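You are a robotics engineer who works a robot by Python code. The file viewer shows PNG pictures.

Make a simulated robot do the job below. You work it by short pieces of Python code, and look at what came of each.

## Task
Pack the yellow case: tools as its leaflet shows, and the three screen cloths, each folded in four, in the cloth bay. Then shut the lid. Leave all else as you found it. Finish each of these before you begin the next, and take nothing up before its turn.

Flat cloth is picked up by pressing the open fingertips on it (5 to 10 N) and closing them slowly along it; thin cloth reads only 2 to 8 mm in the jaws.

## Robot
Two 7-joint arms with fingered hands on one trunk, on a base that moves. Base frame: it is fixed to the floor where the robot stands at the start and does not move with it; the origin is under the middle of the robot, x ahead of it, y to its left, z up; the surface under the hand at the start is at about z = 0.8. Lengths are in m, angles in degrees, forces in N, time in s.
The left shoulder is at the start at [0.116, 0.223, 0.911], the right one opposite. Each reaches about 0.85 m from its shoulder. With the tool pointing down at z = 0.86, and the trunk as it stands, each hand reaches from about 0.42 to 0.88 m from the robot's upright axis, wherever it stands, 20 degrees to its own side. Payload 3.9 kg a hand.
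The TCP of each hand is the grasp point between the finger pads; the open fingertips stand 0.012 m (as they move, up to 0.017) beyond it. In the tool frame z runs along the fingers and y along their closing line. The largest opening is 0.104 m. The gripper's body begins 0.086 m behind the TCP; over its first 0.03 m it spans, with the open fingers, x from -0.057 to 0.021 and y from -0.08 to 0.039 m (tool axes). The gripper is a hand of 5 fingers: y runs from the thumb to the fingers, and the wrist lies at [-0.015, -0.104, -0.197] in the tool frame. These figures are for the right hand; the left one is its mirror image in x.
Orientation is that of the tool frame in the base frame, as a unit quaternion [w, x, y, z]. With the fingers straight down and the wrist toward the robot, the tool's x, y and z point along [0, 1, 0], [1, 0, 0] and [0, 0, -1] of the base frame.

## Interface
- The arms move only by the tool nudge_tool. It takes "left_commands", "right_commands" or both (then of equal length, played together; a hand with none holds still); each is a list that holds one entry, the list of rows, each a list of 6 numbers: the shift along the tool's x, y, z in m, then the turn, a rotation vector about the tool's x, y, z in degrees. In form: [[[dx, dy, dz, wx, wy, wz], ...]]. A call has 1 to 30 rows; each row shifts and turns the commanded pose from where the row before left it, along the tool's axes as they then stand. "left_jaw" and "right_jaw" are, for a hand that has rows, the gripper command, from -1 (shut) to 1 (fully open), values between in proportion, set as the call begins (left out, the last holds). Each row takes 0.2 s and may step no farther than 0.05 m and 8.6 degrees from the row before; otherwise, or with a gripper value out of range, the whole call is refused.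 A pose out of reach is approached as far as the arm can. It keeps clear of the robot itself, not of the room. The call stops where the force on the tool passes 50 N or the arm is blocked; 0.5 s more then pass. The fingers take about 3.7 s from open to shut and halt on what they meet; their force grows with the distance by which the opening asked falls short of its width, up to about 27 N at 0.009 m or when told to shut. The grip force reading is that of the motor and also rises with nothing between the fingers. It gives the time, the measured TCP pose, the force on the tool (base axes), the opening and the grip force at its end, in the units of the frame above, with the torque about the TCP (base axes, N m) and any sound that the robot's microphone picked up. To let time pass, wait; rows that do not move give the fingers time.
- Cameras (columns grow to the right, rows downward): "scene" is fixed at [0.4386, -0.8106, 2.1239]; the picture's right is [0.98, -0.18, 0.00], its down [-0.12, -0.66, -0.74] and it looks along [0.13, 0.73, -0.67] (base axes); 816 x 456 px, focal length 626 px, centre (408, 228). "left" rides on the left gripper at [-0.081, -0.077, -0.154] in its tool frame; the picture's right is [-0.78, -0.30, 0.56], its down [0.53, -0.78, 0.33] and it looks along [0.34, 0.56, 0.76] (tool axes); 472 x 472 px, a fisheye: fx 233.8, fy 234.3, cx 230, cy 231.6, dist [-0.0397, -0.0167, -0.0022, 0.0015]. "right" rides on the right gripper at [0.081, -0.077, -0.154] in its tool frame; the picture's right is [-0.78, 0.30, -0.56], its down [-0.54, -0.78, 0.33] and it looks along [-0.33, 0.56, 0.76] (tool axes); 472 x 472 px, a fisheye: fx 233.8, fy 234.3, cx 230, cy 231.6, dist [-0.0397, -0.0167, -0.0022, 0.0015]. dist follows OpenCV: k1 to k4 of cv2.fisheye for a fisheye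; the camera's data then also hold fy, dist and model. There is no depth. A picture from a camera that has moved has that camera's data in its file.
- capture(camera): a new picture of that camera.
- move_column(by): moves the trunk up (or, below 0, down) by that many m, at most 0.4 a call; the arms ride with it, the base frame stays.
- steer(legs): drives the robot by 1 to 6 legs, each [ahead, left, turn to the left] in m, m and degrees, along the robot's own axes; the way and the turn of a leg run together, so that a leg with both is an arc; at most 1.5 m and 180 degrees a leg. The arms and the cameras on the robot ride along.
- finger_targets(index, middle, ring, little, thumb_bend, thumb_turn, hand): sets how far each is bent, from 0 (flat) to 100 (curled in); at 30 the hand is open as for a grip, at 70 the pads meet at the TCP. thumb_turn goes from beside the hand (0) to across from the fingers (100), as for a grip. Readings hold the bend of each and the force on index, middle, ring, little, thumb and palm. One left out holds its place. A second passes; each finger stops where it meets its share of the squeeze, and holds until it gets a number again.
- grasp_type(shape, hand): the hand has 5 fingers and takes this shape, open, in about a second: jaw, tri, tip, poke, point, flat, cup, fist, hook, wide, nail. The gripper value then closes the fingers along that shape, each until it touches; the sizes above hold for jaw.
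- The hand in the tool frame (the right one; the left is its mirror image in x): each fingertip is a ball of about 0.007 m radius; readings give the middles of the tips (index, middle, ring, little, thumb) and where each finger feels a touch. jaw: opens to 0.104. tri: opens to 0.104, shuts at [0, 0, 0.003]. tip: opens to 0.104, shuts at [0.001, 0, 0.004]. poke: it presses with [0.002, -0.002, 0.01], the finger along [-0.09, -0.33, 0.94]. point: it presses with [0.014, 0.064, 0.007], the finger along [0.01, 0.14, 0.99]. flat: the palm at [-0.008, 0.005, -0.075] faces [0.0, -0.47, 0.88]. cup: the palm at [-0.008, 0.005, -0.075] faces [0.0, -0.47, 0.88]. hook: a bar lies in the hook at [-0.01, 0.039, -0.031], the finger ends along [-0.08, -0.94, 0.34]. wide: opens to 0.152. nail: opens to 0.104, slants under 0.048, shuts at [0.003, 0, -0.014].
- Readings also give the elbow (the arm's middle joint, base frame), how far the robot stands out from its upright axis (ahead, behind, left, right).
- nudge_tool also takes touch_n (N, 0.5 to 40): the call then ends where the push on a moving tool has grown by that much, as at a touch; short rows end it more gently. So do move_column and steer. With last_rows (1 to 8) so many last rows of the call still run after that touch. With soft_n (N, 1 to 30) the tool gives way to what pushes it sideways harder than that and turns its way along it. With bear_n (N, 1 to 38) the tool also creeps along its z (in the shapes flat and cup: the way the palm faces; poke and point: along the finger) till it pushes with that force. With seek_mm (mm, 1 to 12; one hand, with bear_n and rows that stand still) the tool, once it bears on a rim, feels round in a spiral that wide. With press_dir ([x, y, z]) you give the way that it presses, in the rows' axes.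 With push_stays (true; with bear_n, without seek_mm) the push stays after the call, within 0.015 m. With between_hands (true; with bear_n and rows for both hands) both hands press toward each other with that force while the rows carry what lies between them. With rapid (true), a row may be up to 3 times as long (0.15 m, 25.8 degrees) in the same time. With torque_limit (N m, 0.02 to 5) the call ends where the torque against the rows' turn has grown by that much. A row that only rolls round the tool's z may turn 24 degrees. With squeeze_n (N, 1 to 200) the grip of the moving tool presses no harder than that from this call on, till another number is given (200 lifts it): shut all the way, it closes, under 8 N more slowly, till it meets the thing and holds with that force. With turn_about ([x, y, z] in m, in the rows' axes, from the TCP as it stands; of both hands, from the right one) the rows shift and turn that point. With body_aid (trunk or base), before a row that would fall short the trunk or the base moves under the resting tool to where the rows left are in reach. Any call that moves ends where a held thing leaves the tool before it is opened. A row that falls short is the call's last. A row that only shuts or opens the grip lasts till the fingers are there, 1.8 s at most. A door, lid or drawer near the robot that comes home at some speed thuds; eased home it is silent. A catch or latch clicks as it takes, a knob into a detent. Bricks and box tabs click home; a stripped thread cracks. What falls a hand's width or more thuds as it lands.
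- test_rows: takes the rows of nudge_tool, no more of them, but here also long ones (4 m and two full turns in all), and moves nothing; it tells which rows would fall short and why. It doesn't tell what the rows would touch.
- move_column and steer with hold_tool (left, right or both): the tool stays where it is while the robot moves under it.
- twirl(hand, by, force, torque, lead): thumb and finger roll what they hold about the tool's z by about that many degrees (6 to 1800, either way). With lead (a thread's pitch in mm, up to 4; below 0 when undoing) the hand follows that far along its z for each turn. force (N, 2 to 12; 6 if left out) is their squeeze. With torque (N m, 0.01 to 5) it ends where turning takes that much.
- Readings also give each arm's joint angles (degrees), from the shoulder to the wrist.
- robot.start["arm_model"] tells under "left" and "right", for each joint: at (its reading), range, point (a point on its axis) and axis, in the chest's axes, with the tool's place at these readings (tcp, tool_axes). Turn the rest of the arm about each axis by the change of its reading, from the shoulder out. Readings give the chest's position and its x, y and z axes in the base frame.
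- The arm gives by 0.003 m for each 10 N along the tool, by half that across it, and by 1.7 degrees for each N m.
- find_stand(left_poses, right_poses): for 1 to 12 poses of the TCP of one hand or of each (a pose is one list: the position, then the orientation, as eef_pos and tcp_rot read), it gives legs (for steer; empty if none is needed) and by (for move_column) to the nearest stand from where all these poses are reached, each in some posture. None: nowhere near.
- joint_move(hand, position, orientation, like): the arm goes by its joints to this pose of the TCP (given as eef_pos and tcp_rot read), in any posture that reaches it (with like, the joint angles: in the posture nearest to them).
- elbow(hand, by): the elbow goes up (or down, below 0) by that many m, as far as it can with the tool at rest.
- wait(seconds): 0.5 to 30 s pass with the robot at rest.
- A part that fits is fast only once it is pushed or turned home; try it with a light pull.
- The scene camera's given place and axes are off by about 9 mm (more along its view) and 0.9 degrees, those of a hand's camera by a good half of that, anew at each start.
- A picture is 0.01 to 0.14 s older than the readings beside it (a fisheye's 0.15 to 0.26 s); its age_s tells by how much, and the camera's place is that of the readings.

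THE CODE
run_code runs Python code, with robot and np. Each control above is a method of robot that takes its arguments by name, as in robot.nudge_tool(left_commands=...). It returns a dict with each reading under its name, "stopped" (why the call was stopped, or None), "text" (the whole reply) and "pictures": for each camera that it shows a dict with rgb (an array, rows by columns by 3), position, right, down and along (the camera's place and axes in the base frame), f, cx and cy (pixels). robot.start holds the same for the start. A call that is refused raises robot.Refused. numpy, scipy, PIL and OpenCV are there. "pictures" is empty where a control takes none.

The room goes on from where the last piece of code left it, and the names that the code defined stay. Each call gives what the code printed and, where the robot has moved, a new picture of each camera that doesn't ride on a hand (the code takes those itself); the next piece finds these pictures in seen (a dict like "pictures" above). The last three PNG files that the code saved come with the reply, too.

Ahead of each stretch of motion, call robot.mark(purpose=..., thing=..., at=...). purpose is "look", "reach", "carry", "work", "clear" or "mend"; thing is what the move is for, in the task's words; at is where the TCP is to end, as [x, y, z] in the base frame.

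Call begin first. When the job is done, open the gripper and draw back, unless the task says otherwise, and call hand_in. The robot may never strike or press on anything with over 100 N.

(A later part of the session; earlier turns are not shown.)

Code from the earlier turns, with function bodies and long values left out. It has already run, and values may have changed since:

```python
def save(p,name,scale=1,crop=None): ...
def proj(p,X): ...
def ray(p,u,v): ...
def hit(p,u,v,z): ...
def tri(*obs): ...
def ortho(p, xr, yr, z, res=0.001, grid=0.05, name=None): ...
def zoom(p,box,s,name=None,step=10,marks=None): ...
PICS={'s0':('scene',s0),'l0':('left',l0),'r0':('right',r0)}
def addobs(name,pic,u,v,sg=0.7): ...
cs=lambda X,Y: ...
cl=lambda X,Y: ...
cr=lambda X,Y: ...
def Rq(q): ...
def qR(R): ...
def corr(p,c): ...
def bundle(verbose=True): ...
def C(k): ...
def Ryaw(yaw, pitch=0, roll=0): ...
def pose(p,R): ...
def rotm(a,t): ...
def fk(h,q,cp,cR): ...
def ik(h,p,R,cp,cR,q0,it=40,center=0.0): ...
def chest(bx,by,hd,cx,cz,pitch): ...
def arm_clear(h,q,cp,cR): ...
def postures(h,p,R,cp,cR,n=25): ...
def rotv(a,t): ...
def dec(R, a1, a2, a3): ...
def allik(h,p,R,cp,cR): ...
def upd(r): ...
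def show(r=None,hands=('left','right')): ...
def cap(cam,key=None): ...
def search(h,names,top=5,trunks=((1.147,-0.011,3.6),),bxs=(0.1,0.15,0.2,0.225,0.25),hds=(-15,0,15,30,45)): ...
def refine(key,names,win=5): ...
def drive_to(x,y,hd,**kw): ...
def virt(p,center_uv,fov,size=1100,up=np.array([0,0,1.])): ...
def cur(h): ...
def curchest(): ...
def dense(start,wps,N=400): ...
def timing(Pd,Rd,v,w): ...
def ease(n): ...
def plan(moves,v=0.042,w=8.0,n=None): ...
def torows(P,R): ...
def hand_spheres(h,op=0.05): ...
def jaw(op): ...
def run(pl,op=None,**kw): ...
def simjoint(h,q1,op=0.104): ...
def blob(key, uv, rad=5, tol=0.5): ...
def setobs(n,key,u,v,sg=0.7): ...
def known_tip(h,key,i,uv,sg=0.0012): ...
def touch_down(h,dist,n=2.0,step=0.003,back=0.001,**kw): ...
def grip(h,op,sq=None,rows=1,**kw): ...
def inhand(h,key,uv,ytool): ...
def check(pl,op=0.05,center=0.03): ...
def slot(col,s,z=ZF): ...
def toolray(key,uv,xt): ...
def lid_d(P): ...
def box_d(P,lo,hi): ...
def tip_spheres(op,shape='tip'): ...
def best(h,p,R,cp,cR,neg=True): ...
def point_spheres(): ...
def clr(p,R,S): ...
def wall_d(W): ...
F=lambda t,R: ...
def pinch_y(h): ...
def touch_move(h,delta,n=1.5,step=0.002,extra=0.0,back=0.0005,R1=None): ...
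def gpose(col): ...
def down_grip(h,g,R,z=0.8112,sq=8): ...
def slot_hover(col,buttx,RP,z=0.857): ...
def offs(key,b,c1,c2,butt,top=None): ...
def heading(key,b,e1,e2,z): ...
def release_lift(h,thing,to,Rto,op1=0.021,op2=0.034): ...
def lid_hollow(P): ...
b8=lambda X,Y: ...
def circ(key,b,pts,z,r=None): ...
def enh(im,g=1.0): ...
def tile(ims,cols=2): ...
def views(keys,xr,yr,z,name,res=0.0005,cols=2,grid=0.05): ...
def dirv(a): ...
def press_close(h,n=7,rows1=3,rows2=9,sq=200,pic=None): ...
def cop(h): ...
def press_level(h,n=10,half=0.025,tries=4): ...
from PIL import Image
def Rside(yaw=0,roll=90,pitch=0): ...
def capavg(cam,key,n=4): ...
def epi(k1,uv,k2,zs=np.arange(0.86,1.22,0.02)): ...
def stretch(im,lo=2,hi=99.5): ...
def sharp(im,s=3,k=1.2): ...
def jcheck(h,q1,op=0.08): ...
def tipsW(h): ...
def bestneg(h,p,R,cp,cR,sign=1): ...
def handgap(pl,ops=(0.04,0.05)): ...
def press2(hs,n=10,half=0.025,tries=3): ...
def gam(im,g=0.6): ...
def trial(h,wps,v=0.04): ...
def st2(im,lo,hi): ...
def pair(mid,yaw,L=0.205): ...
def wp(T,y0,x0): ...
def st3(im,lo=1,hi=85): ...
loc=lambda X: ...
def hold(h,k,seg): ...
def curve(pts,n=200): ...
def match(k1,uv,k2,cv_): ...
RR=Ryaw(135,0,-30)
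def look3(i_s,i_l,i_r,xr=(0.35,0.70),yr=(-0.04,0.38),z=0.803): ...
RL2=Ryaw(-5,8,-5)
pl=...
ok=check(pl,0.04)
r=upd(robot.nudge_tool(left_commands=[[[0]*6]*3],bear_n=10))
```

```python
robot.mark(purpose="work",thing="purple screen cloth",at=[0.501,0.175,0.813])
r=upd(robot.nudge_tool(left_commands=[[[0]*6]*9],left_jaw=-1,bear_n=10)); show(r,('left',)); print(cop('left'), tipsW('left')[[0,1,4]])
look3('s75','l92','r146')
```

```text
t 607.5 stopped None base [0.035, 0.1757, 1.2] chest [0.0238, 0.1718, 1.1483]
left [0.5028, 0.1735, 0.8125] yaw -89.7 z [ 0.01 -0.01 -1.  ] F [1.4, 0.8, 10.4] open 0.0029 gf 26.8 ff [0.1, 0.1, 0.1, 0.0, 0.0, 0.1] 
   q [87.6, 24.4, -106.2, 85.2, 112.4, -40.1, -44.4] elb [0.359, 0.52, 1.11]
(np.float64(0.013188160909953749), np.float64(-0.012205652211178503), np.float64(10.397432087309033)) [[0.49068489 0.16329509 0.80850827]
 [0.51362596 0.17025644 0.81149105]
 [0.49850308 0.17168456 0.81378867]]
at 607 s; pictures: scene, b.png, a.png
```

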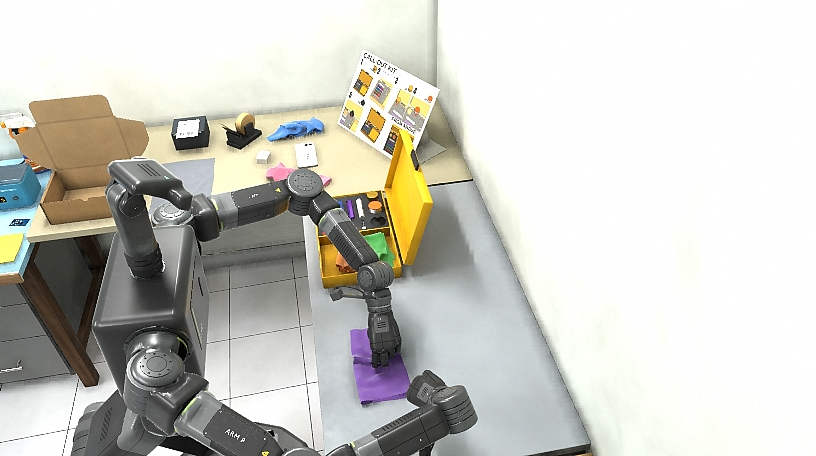

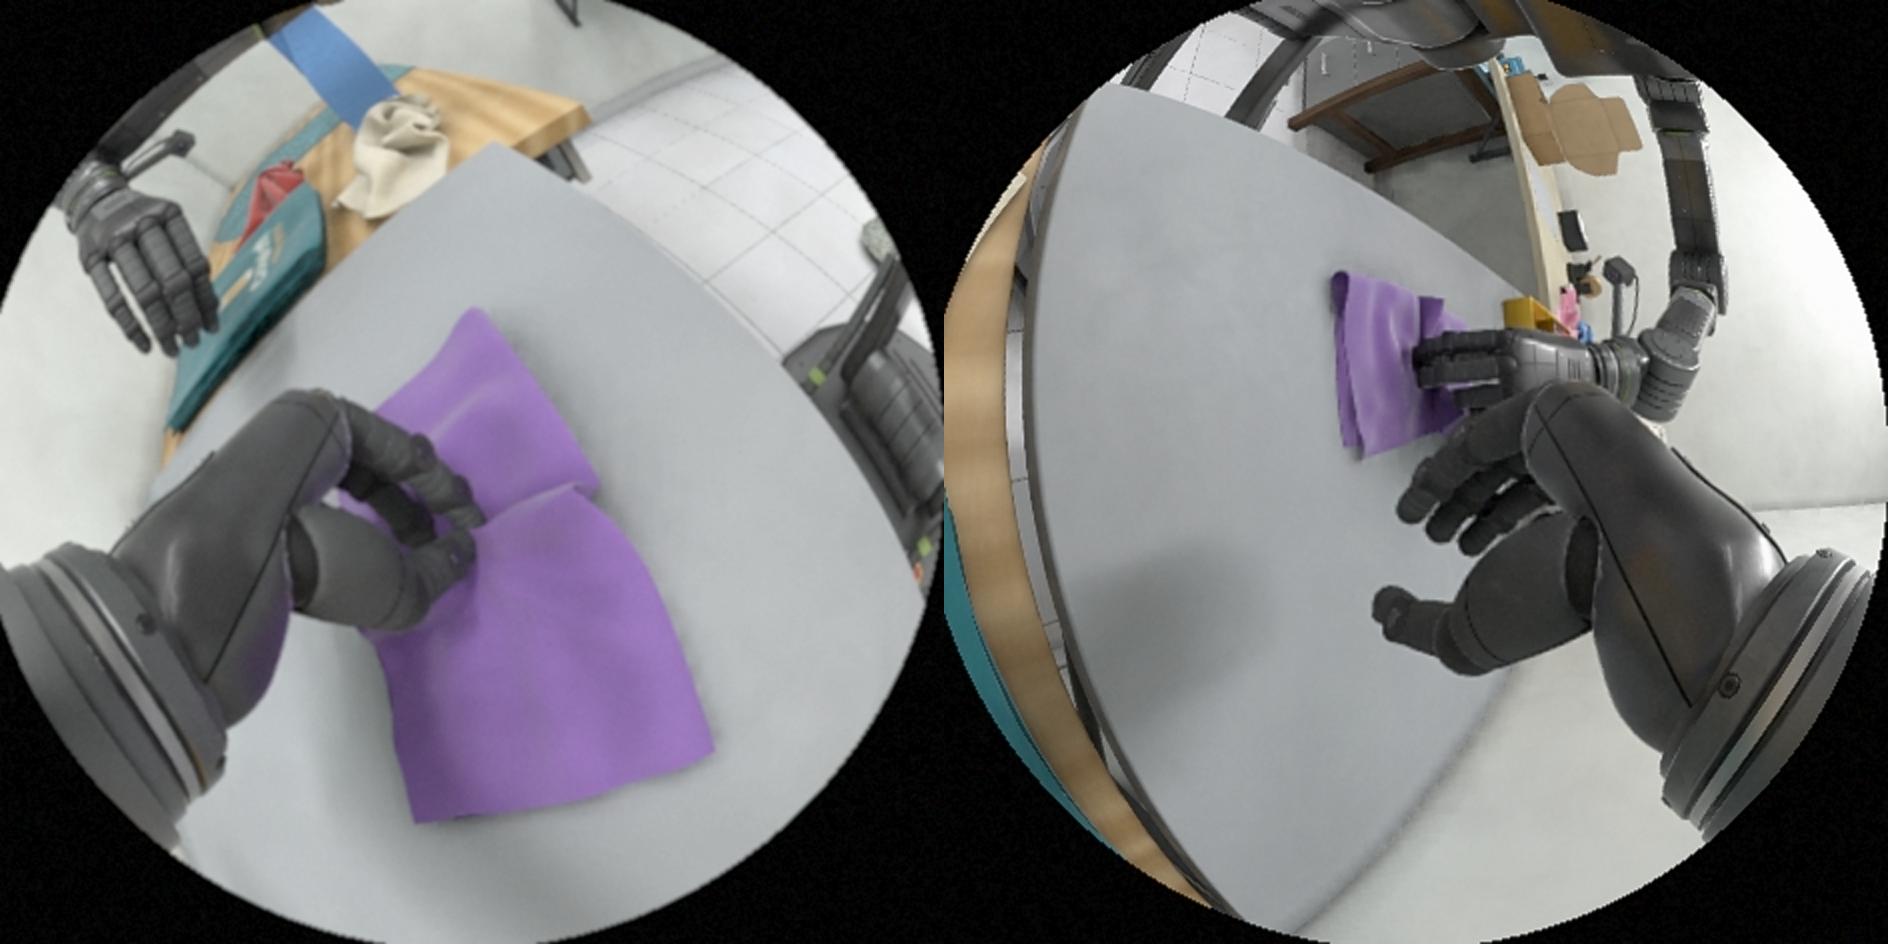

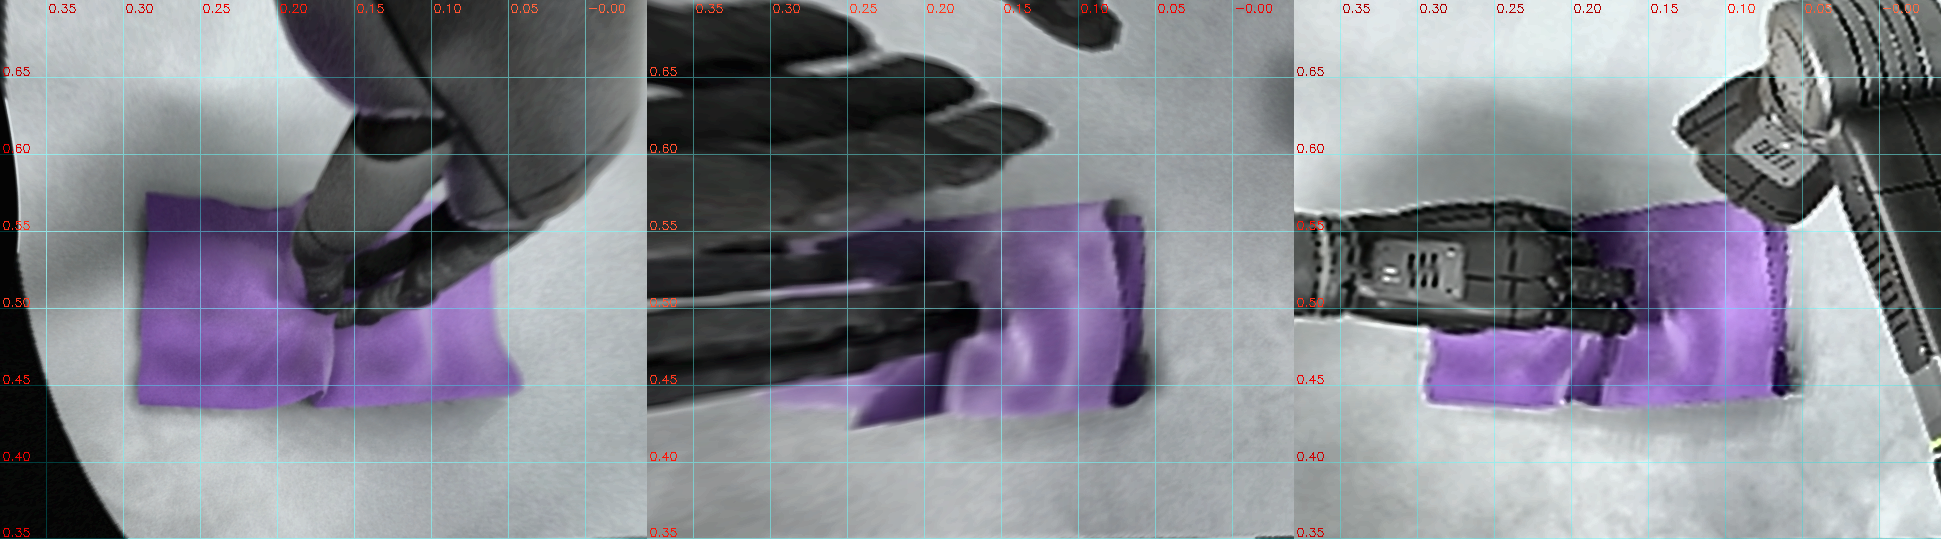

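```python
robot.mark(purpose="work",thing="purple screen cloth",at=[0.50,0.175,0.88])
p,R=cur('left')
pl=plan({'left':[(np.array([0.502,0.174,0.88]),Ryaw(-90,0,0))]},v=0.012,w=5)
r=run(pl); show(r,('left',)); print(tipsW('left')[[0,1,4]])
look3('s76','l93','r147')
```

```text
t 609.4 stopped None base [0.035, 0.1757, 1.2] chest [0.0246, 0.1719, 1.1481]
left [0.5008, 0.1746, 0.8743] yaw -90.5 z [-0.01  0.   -1.  ] F [0.5, -0.5, -0.7] open 0.0 gf 27.1 ff [0.1, 0.0, 0.0, 0.0, 0.0, 0.0] 
   q [94.2, 25.8, -104.2, 88.7, 115.2, -45.6, -41.1] elb [0.358, 0.528, 1.145]
[[0.49627014 0.16185417 0.8696757 ]
 [0.51129953 0.18400045 0.8782751 ]
 [0.4956858  0.17193602 0.87551991]]
at 611 s; pictures: scene, b.png, a.png
```

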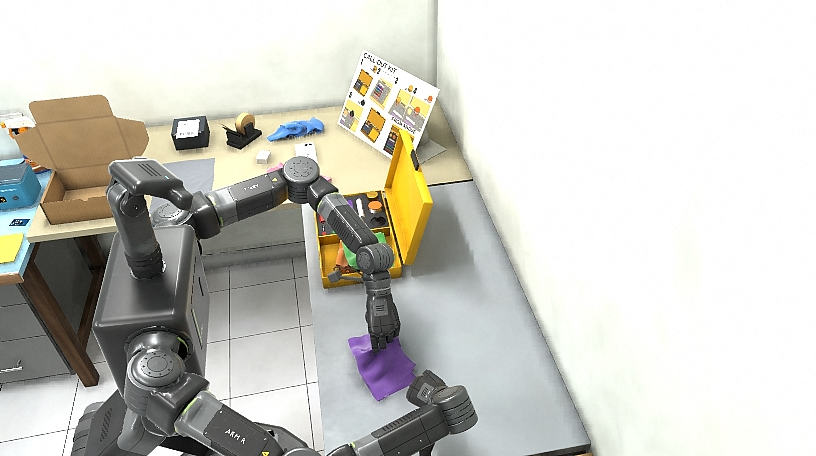

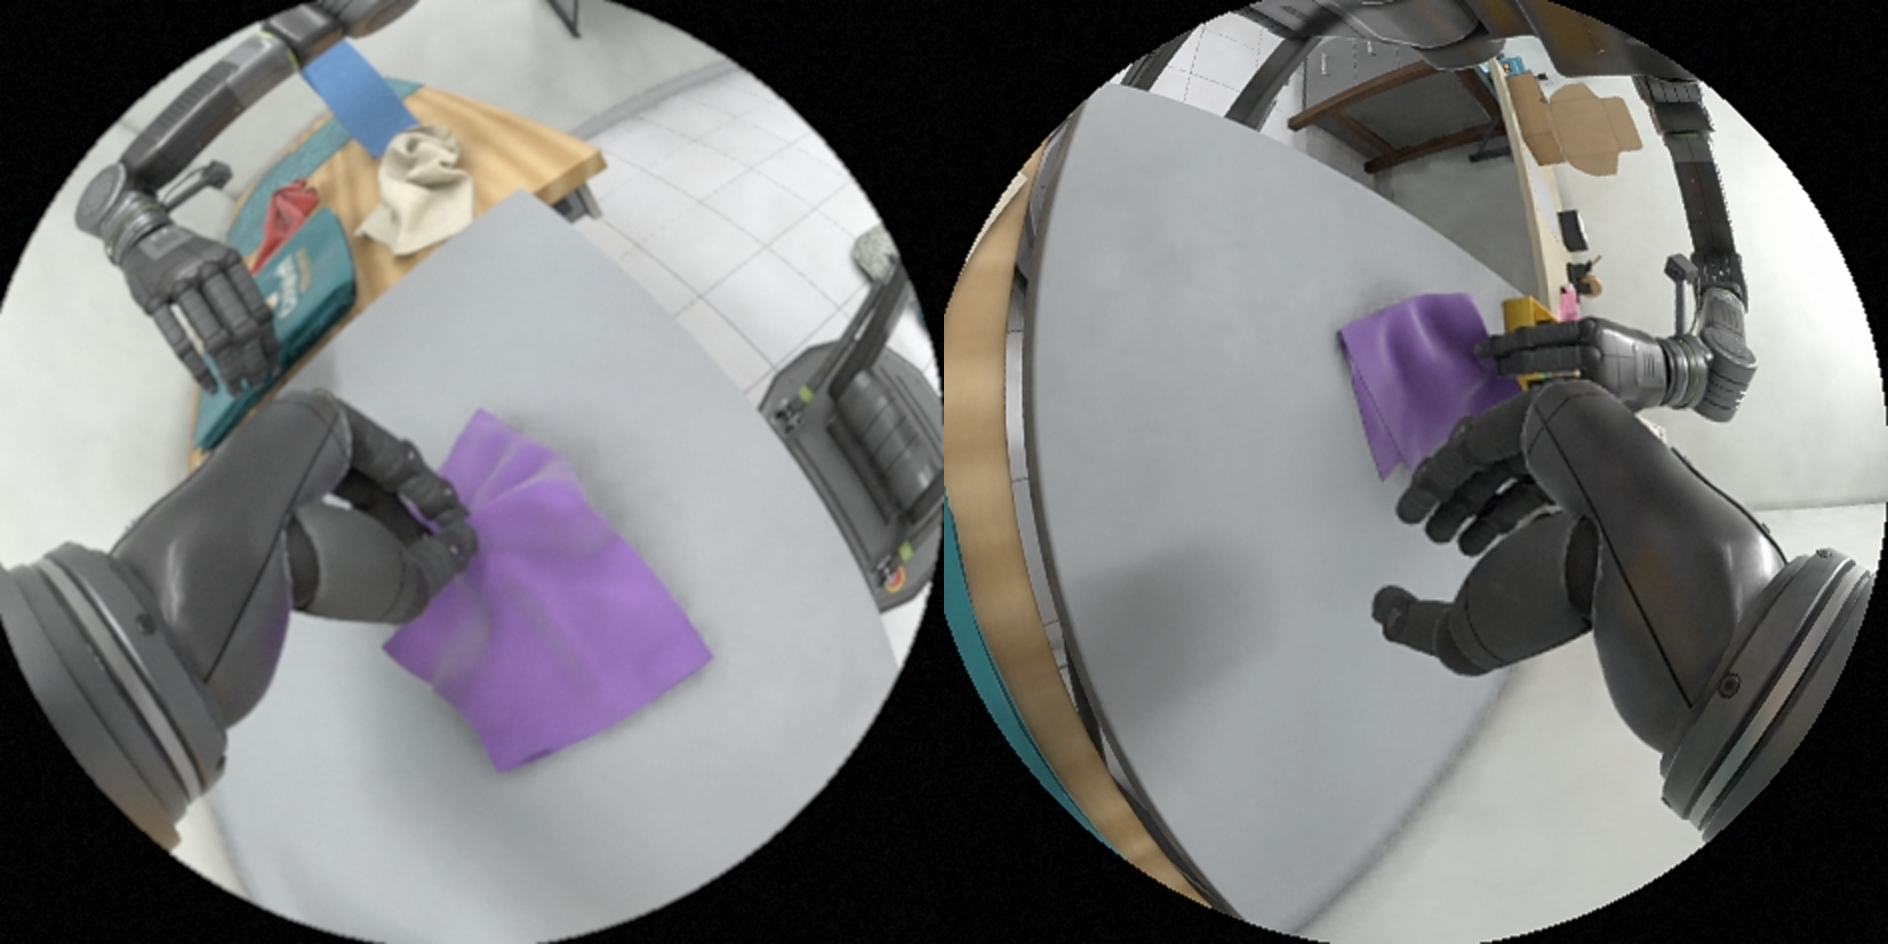

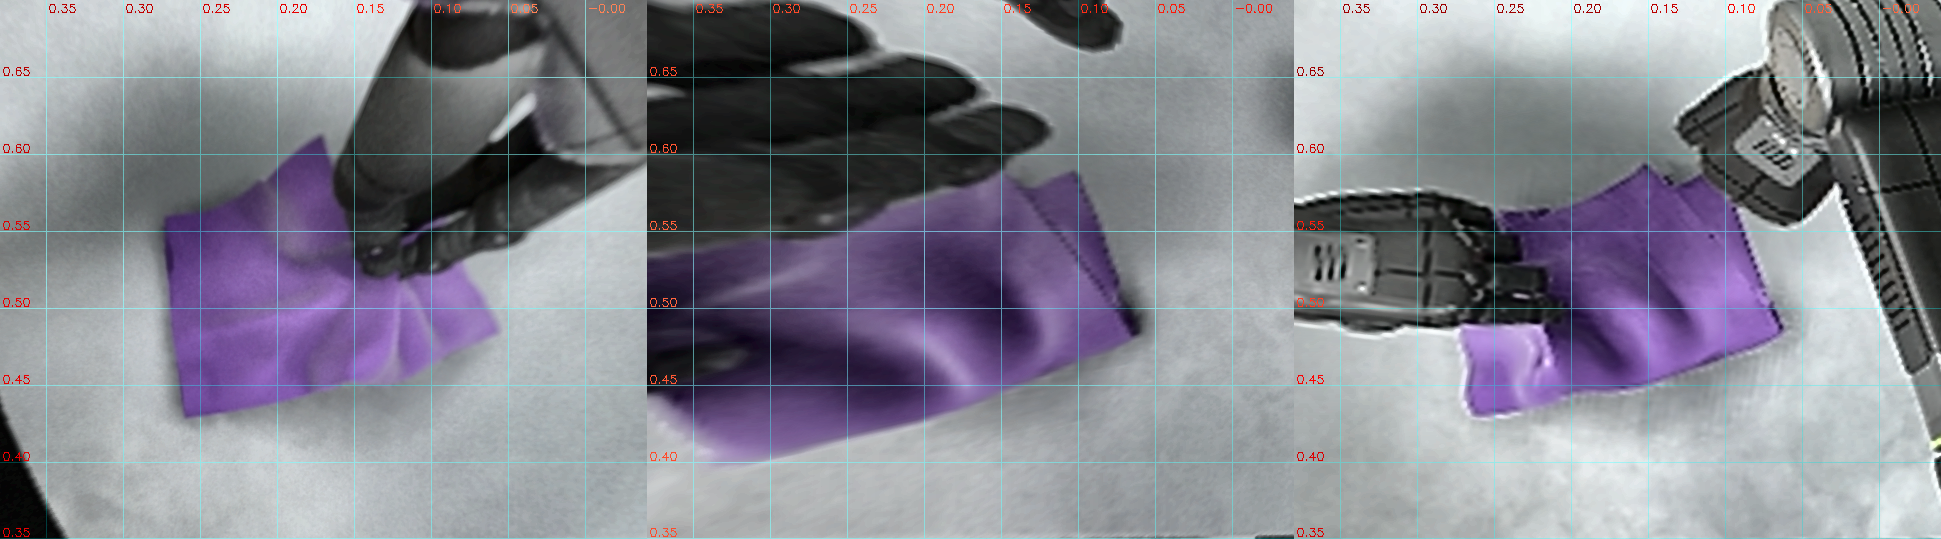

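```python
capavg('scene','s76',8); capavg('left','l93',6); capavg('right','r147',6)
a=zoom(st3(PICS['l93'][1]['rgb']) if False else gam(PICS['l93'][1]['rgb'],0.8),(170,190,370,400),4.5,step=10)
b=zoom(gam(PICS['r147'][1]['rgb'],0.8),(180,130,310,260),7,step=10)
c=zoom(gam(PICS['s76'][1]['rgb'],0.7),(335,320,435,410),9,step=10)
Image.fromarray(tile([a,b],2)).save('a.png'); Image.fromarray(c).save('b.png')
```

```text
at 615 s; pictures: a.png, b.png
```

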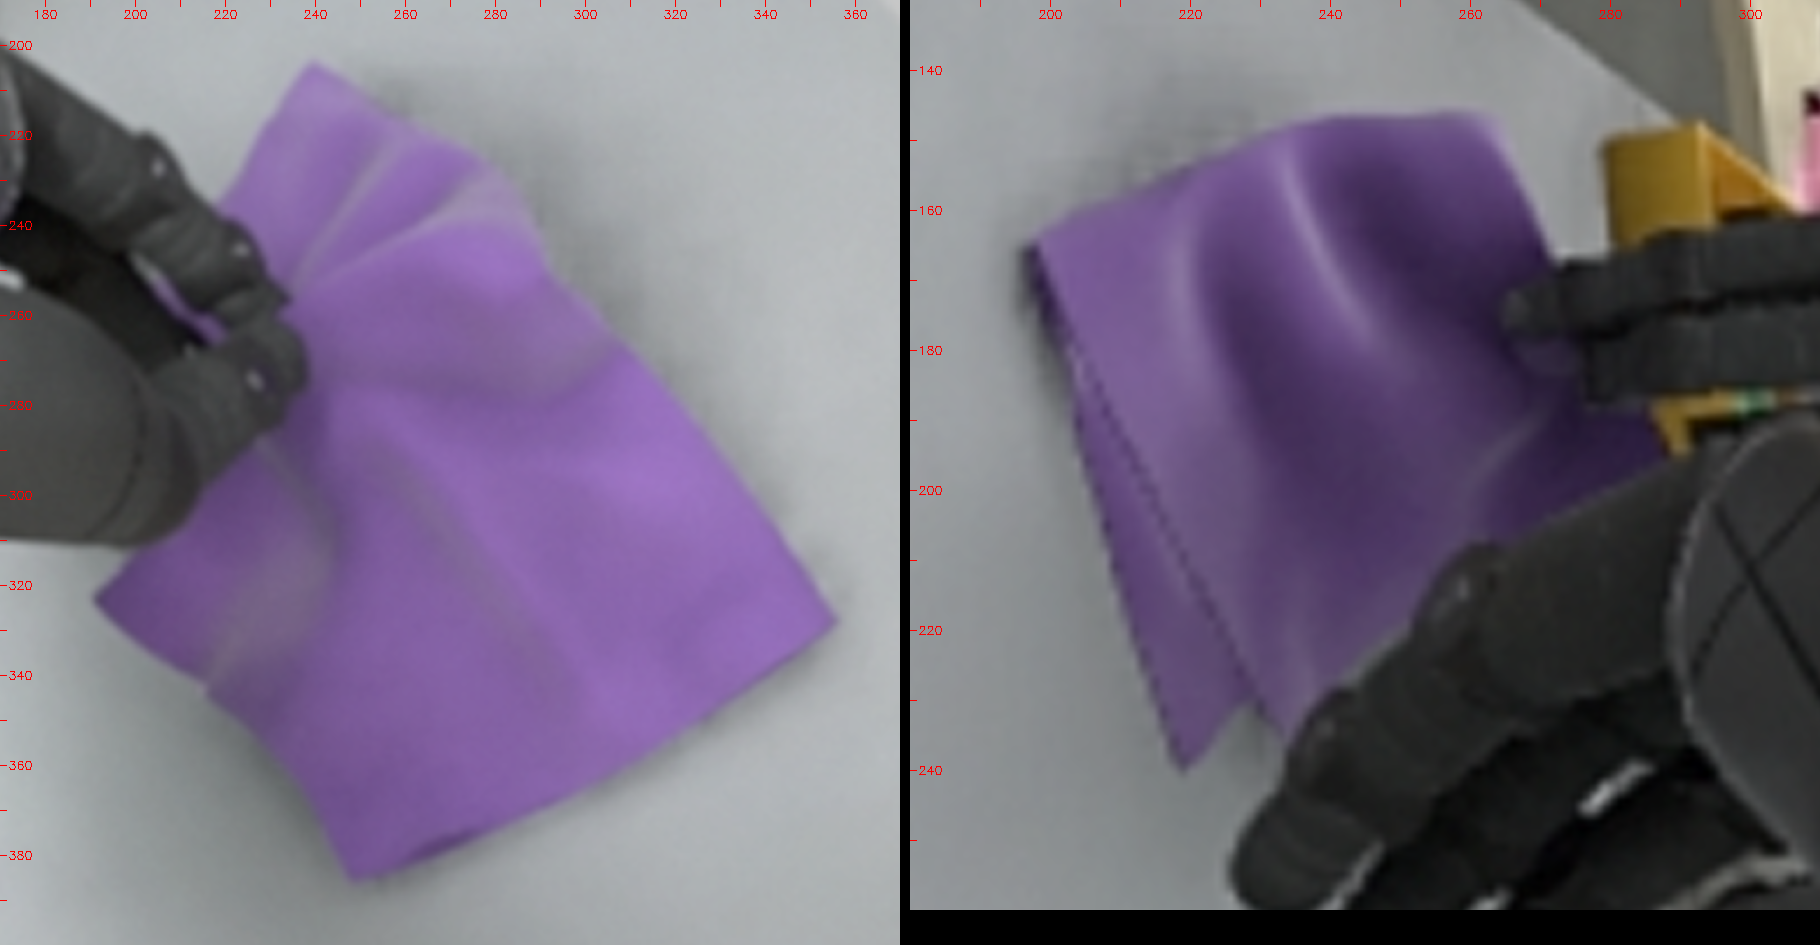

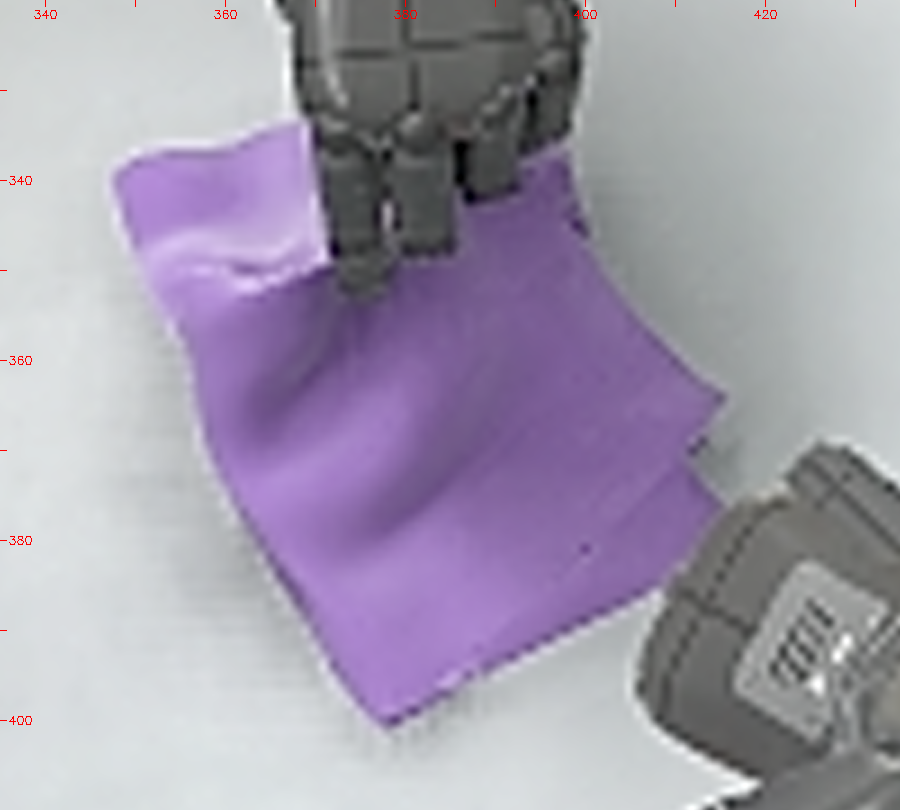

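```python
robot.mark(purpose="work",thing="purple screen cloth",at=[0.50,0.175,0.905])
pl=plan({'left':[(np.array([0.502,0.176,0.905]),Ryaw(-95,0,0))]},v=0.012,w=5)
r=run(pl); show(r,('left',)); print(tipsW('left')[[0,1,4]])
capavg('scene','s77',6); capavg('left','l94',4); capavg('right','r148',4)
a=zoom(gam(PICS['l94'][1]['rgb'],0.8),(170,190,370,400),4.5,step=10)
b=zoom(gam(PICS['r148'][1]['rgb'],0.8),(190,130,320,260),7,step=10)
c=zoom(gam(PICS['s77'][1]['rgb'],0.7),(335,310,435,400),9,step=10)
Image.fromarray(tile([a,b],2)).save('a.png'); Image.fromarray(c).save('b.png')
```

```text
t 616.4 stopped None base [0.035, 0.1757, 1.2] chest [0.0246, 0.1718, 1.1481]
left [0.5018, 0.1756, 0.9052] yaw -95.0 z [-0.    0.01 -1.  ] F [0.5, -0.3, -0.6] open 0.0 gf 27.3 ff [0.1, 0.0, 0.0, 0.0, 0.1, 0.0] 
   q [95.6, 25.7, -100.6, 87.5, 118.1, -51.9, -45.6] elb [0.359, 0.527, 1.154]
[[0.49627442 0.16326496 0.90054439]
 [0.51300989 0.18412416 0.90921086]
 [0.49648686 0.17335141 0.90640599]]
at 618 s; pictures: scene, a.png, b.png
```

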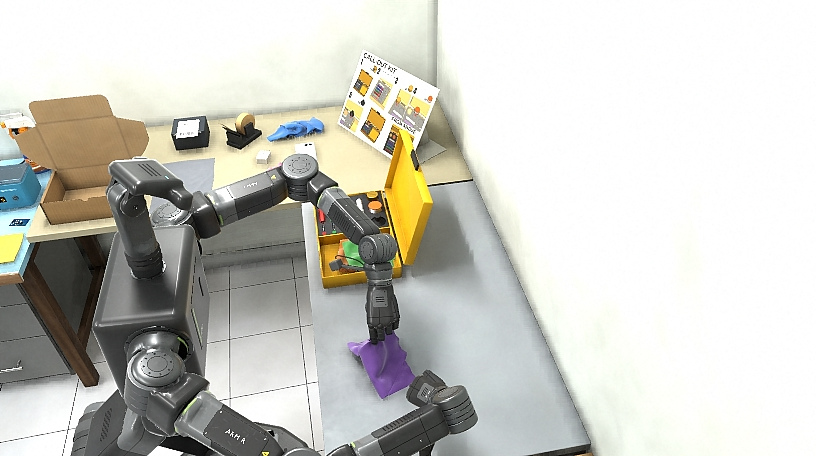

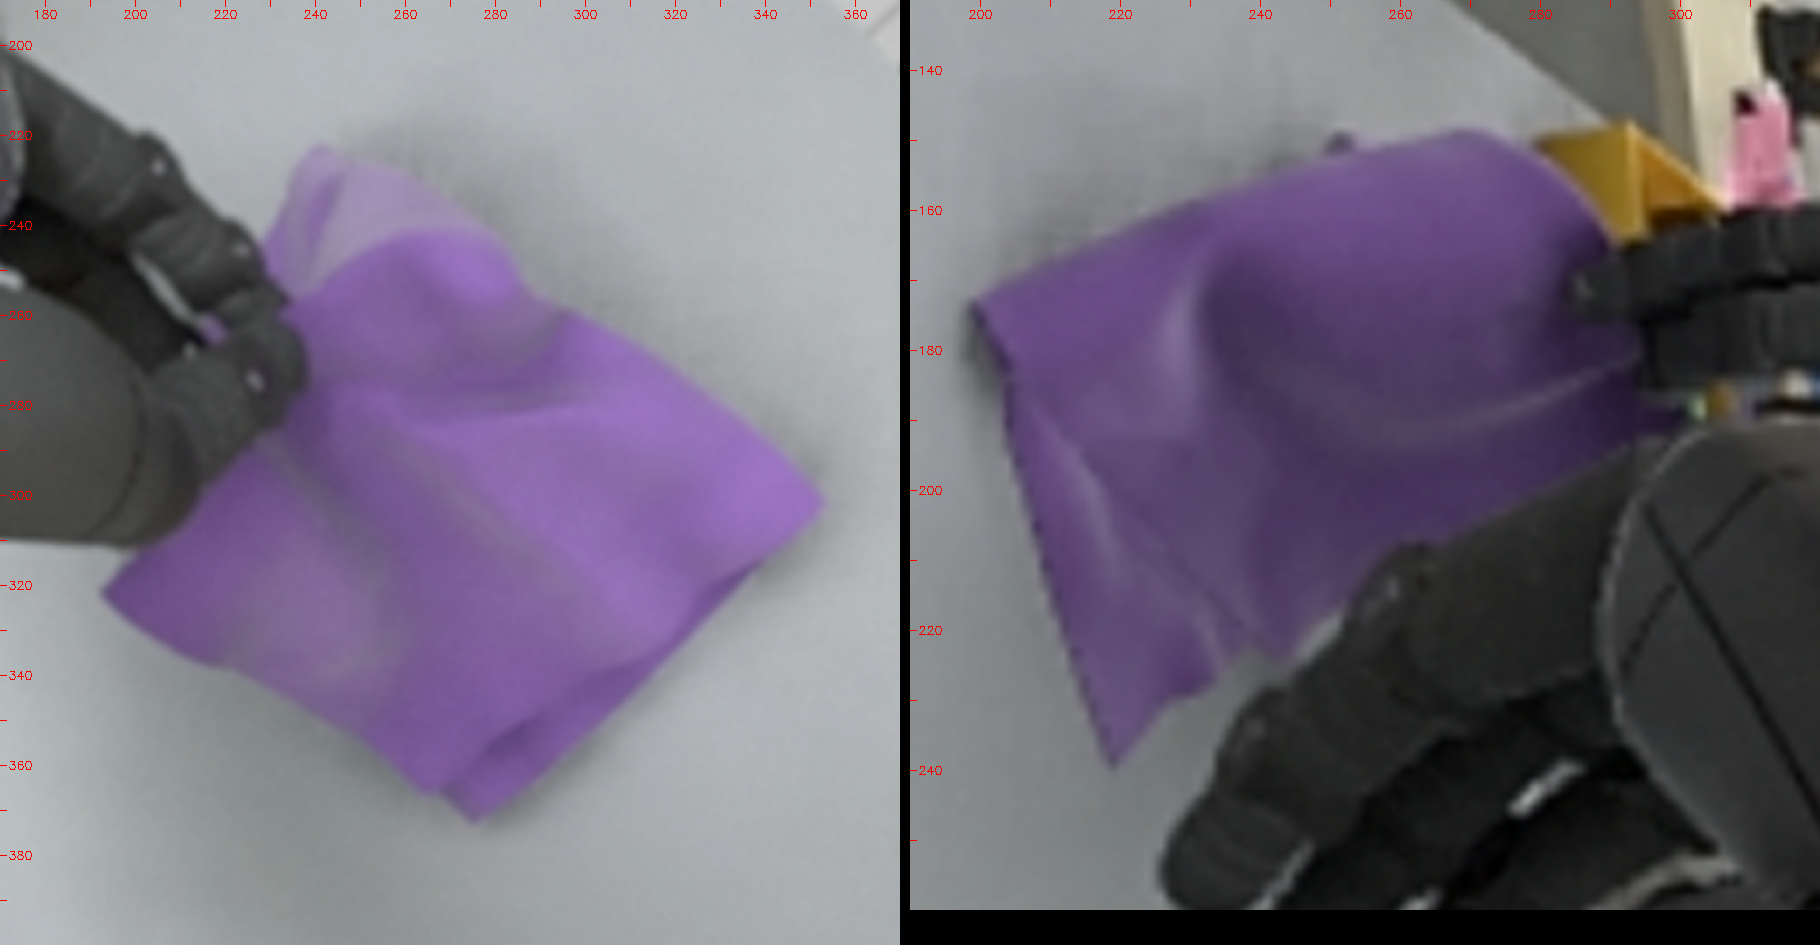

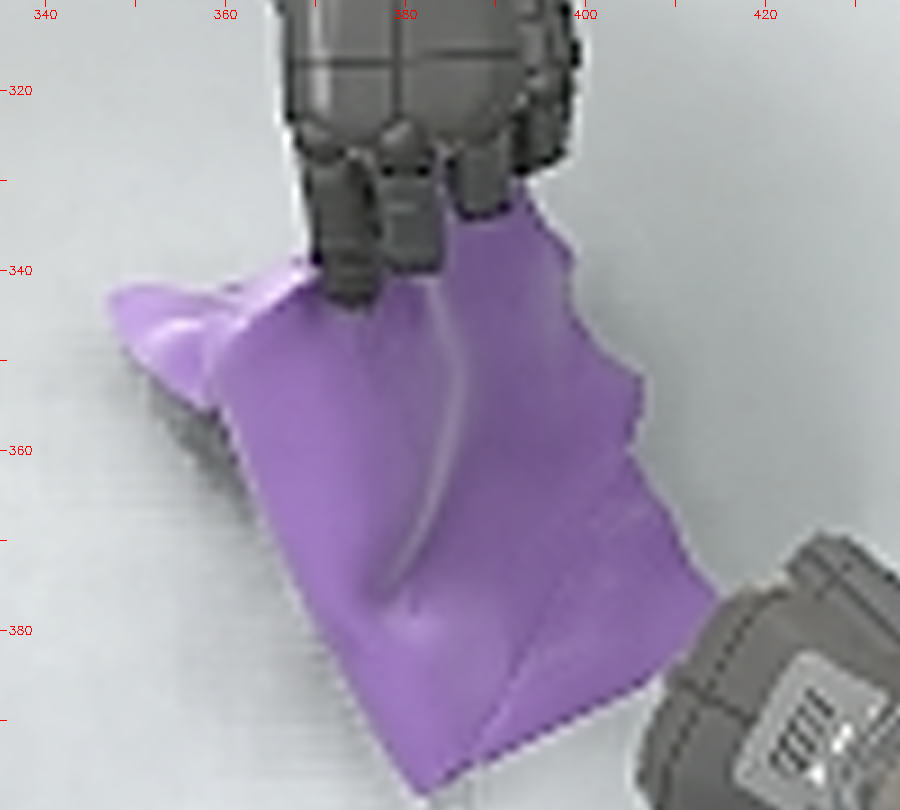

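```python
print('B',tri((C('r148'),199,173),(C('s77'),382,398),(C('l94'),241,222)))
print('F',tri((C('r148'),242,224),(C('s77'),406,353)))
print('D',hit(C('r148'),219,240,0.803))
print('A',tri((C('l94'),353,301),(C('s77'),347,343),(C('r148'),252,149)))
print('C',hit(C('l94'),276,373,0.803),hit(C('l94'),276,373,0.81))
for z in (0.81,0.82,0.83): print('E',hit(C('l94'),264,366,z))
print('ridge far',[hit(C('l94'),193,322,z).round(3) for z in (0.88,0.89,0.90)], [proj(C('r148'),hit(C('l94'),193,322,z)).round() for z in (0.88,0.89,0.90)])
print('prev F',tri((C('r147'),234,236),(C('s76'),415,364)))
views(['l94','r148','s77'],(0.38,0.66),(0.0,0.34),0.803,'a.png',res=0.00055,cols=3)
```

```text
B (array([0.49467143, 0.06500085, 0.80536274]), [0.0017082813876720649, 0.0018613195609150804, 0.00025207666175291847])
F (array([0.57436529, 0.19535762, 0.79664007]), [0.0015840160321252373, 0.0015840160321252154])
D [0.58907979 0.1031354  0.803     ]
A (array([0.42662583, 0.24095318, 0.81138037]), [0.0005755646780549015, 0.0023704030073221894, 0.002201273152440504])
C [0.54509252 0.26873222 0.803     ] [0.54180062 0.26850755 0.81      ]
E [0.55185322 0.25398707 0.81      ]
E [0.54675689 0.25423469 0.82      ]
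E [0.54166057 0.2544823  0.83      ]
ridge far [array([0.571, 0.184, 0.88 ]), array([0.563, 0.188, 0.89 ]), array([0.555, 0.192, 0.9  ])] [array([284., 221.]), array([290., 216.]), array([296., 211.])]
prev F (array([0.59107426, 0.15447644, 0.8004398 ]), [0.0014260285824423265, 0.001426028582442048])
at 618 s; pictures: a.png
```

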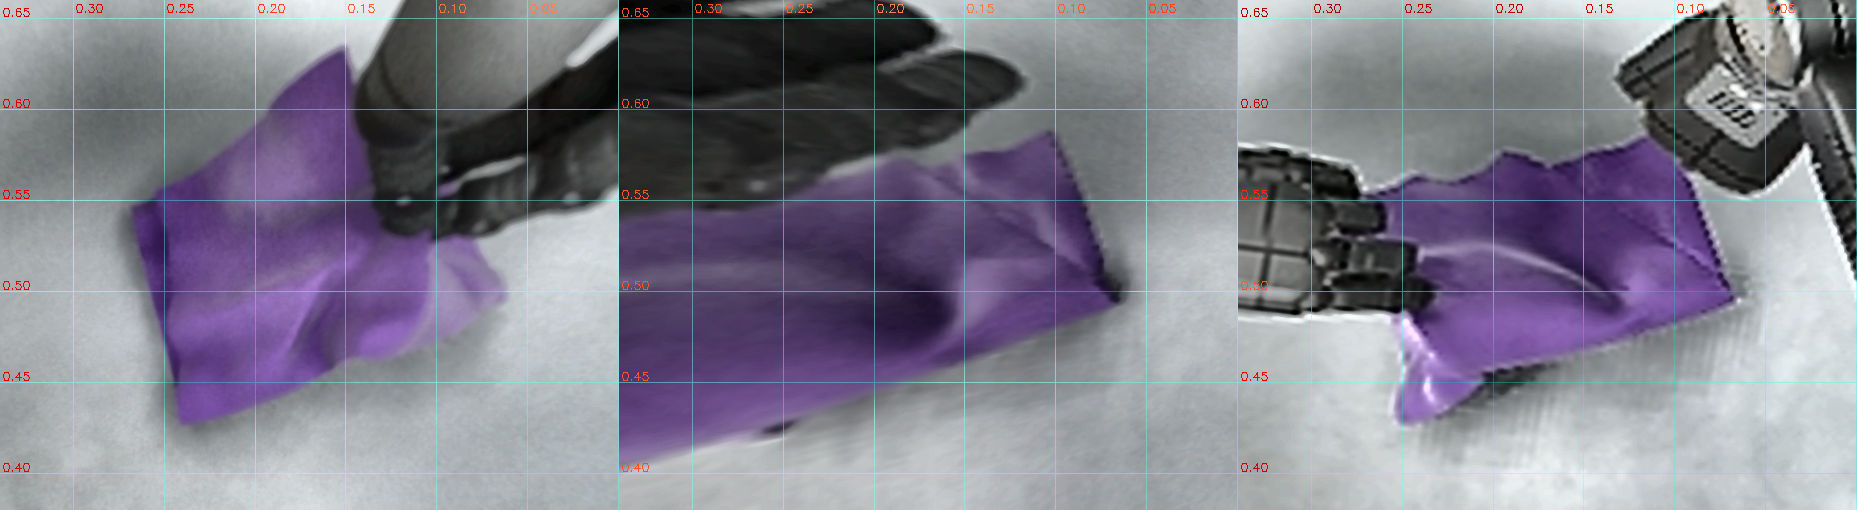

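```python
robot.mark(purpose="mend",thing="purple screen cloth",at=[0.51,0.168,0.862])
pl=plan({'left':[(np.array([0.507,0.170,0.885]),Ryaw(-92,0,0)),(np.array([0.51,0.168,0.862]),Ryaw(-90,0,0))]},v=0.012,w=5)
r=run(pl); show(r,('left',))
def look4(s,l,r_,xr=(0.38,0.66),yr=(-0.02,0.34),bl=(170,170,390,410),br=(170,120,310,260)):
    capavg('scene',s,5); capavg('left',l,3); capavg('right',r_,3)
    a=zoom(gam(PICS[l][1]['rgb'],0.8),bl,900/(bl[3]-bl[1]),step=10)
    b=zoom(gam(PICS[r_][1]['rgb'],0.8),br,900/(br[3]-br[1]),step=10)
    Image.fromarray(tile([a,b],2)).save('b.png')
    views([l,r_,s],xr,yr,0.805,'a.png',res=0.00056,cols=3)
look4('s78','l95','r149')
```

```text
t 619.5 stopped None base [0.035, 0.1757, 1.2] chest [0.0246, 0.1717, 1.1482]
left [0.5099, 0.1676, 0.8621] yaw -90.0 z [ 0.  0. -1.] F [-0.2, -0.4, 0.0] open 0.0 gf 27.3 ff [0.0, 0.0, 0.0, 0.1, 0.1, 0.0] 
   q [92.5, 24.1, -104.0, 86.0, 114.5, -44.8, -42.0] elb [0.362, 0.519, 1.136]
at 620 s; pictures: scene, b.png, a.png
```

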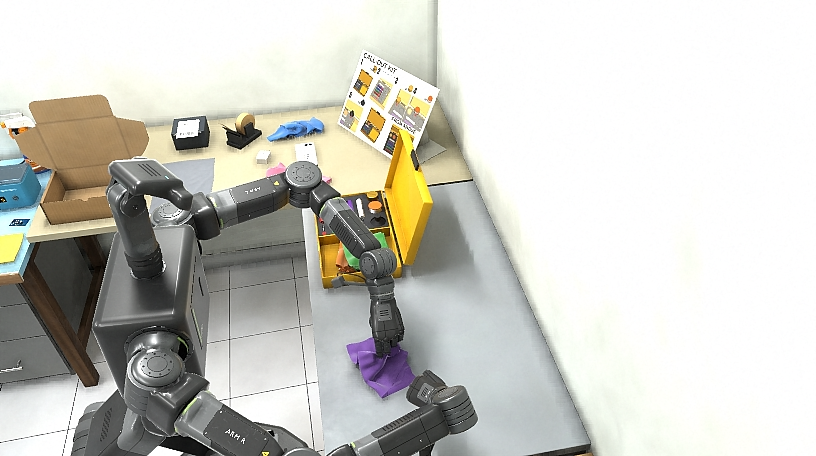

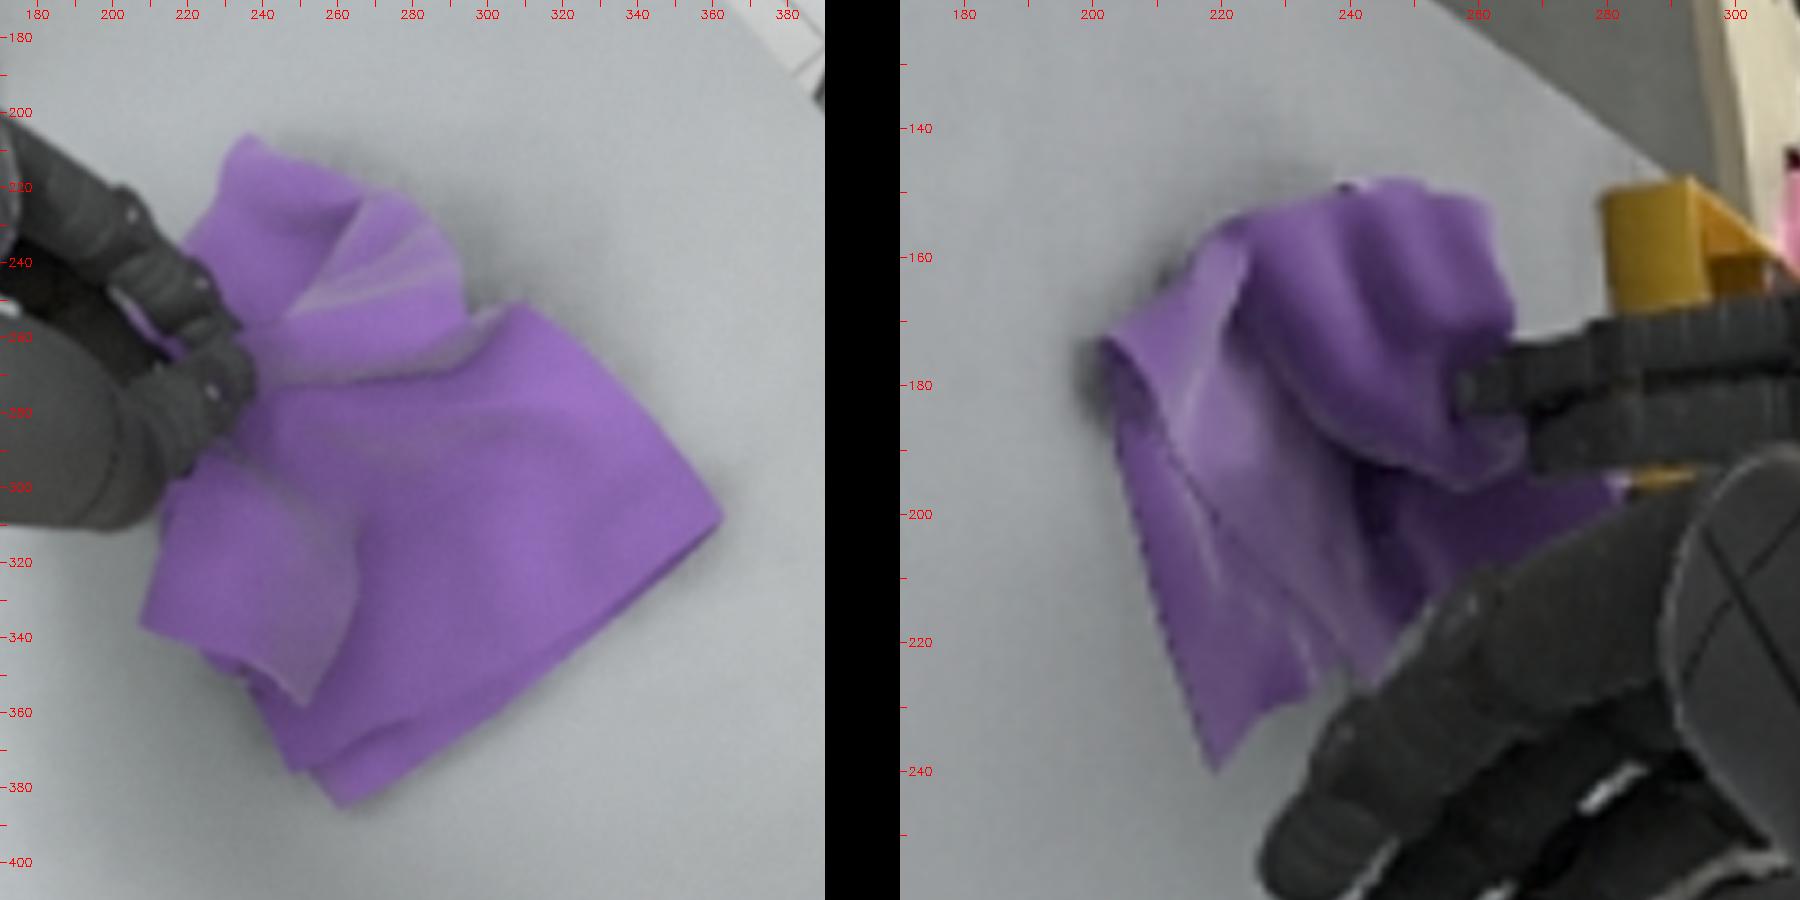

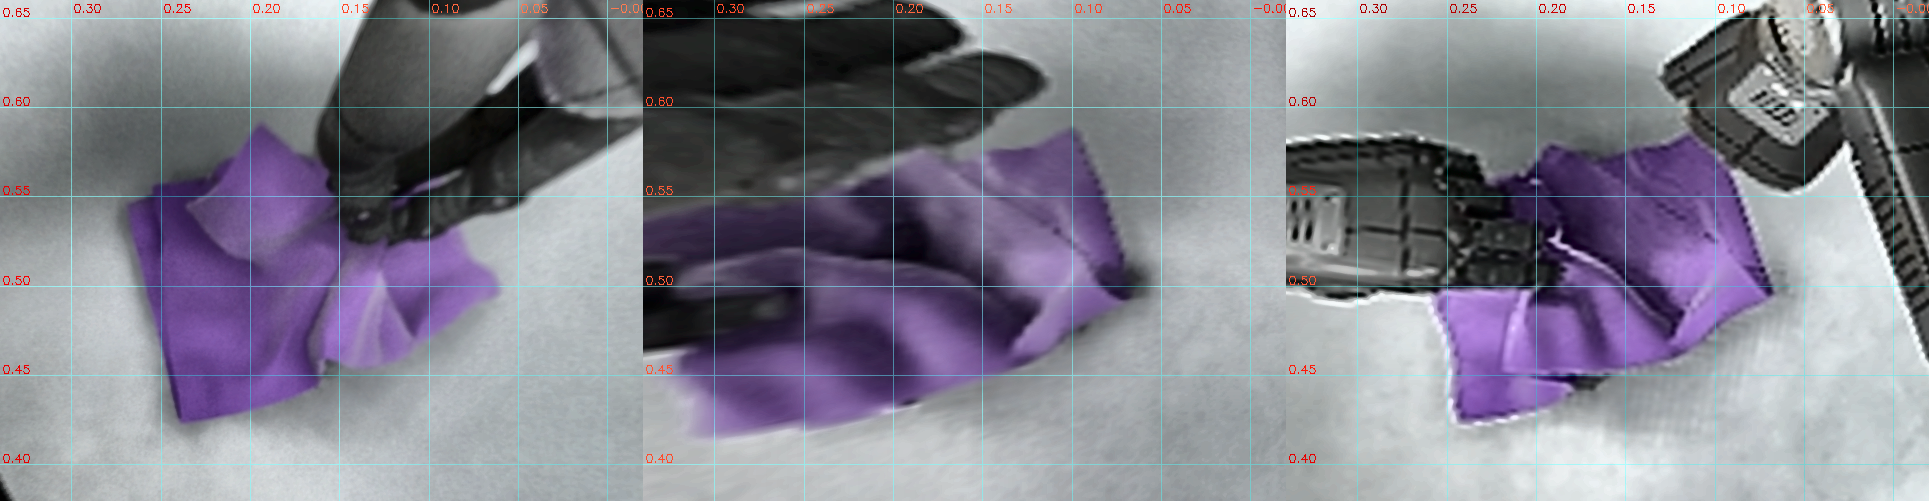

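```python
cp,cR=curchest()
pL,RLc=cur('left')
for roll in (15,20,25,30):
    Rr=Ryaw(20,0,roll)
    wps=[(np.array([0.585,0.02,0.885]),Ryaw(75,0,0)),(np.array([0.555,0.08,0.85]),Ryaw(25,0,roll)),(np.array([0.547,0.097,0.812]),Rr),(np.array([0.556,0.02,0.812]),Ryaw(13,0,roll))]
    ok,m,q=trial('right',wps)
    pl=plan({'right':wps[:3],'left':[(pL+[0,0,1e-4],RLc)]})
    print(roll,ok,round(m),q.round(),'gap',handgap(pl,(0,0.045)).min().round(3))
print(hit(C('r149'),219,240,0.803),hit(C('r149'),204,186,0.803),hit(C('r149'),213,190,0.808),hit(C('r149'),225,205,0.808),hit(C('r149'),243,226,0.808))
```

```text
15 True 41 [ 60.  51. -71. 103.  53. -49.  48.] gap 0.024
20 True 43 [ 58.  52. -70. 101.  58. -45.  45.] gap 0.031
25 True 45 [ 57.  53. -70.  99.  65. -41.  41.] gap 0.038
30 True 47 [ 55.  53. -68.  97.  73. -37.  36.] gap 0.045
[0.58892317 0.10301739 0.803     ] [0.51040331 0.07560901 0.803     ] [0.51607686 0.08981254 0.808     ] [0.53785969 0.11990673 0.808     ] [0.57494698 0.17562939 0.808     ]
at 620 s; pictures: none, as the robot has not moved
```

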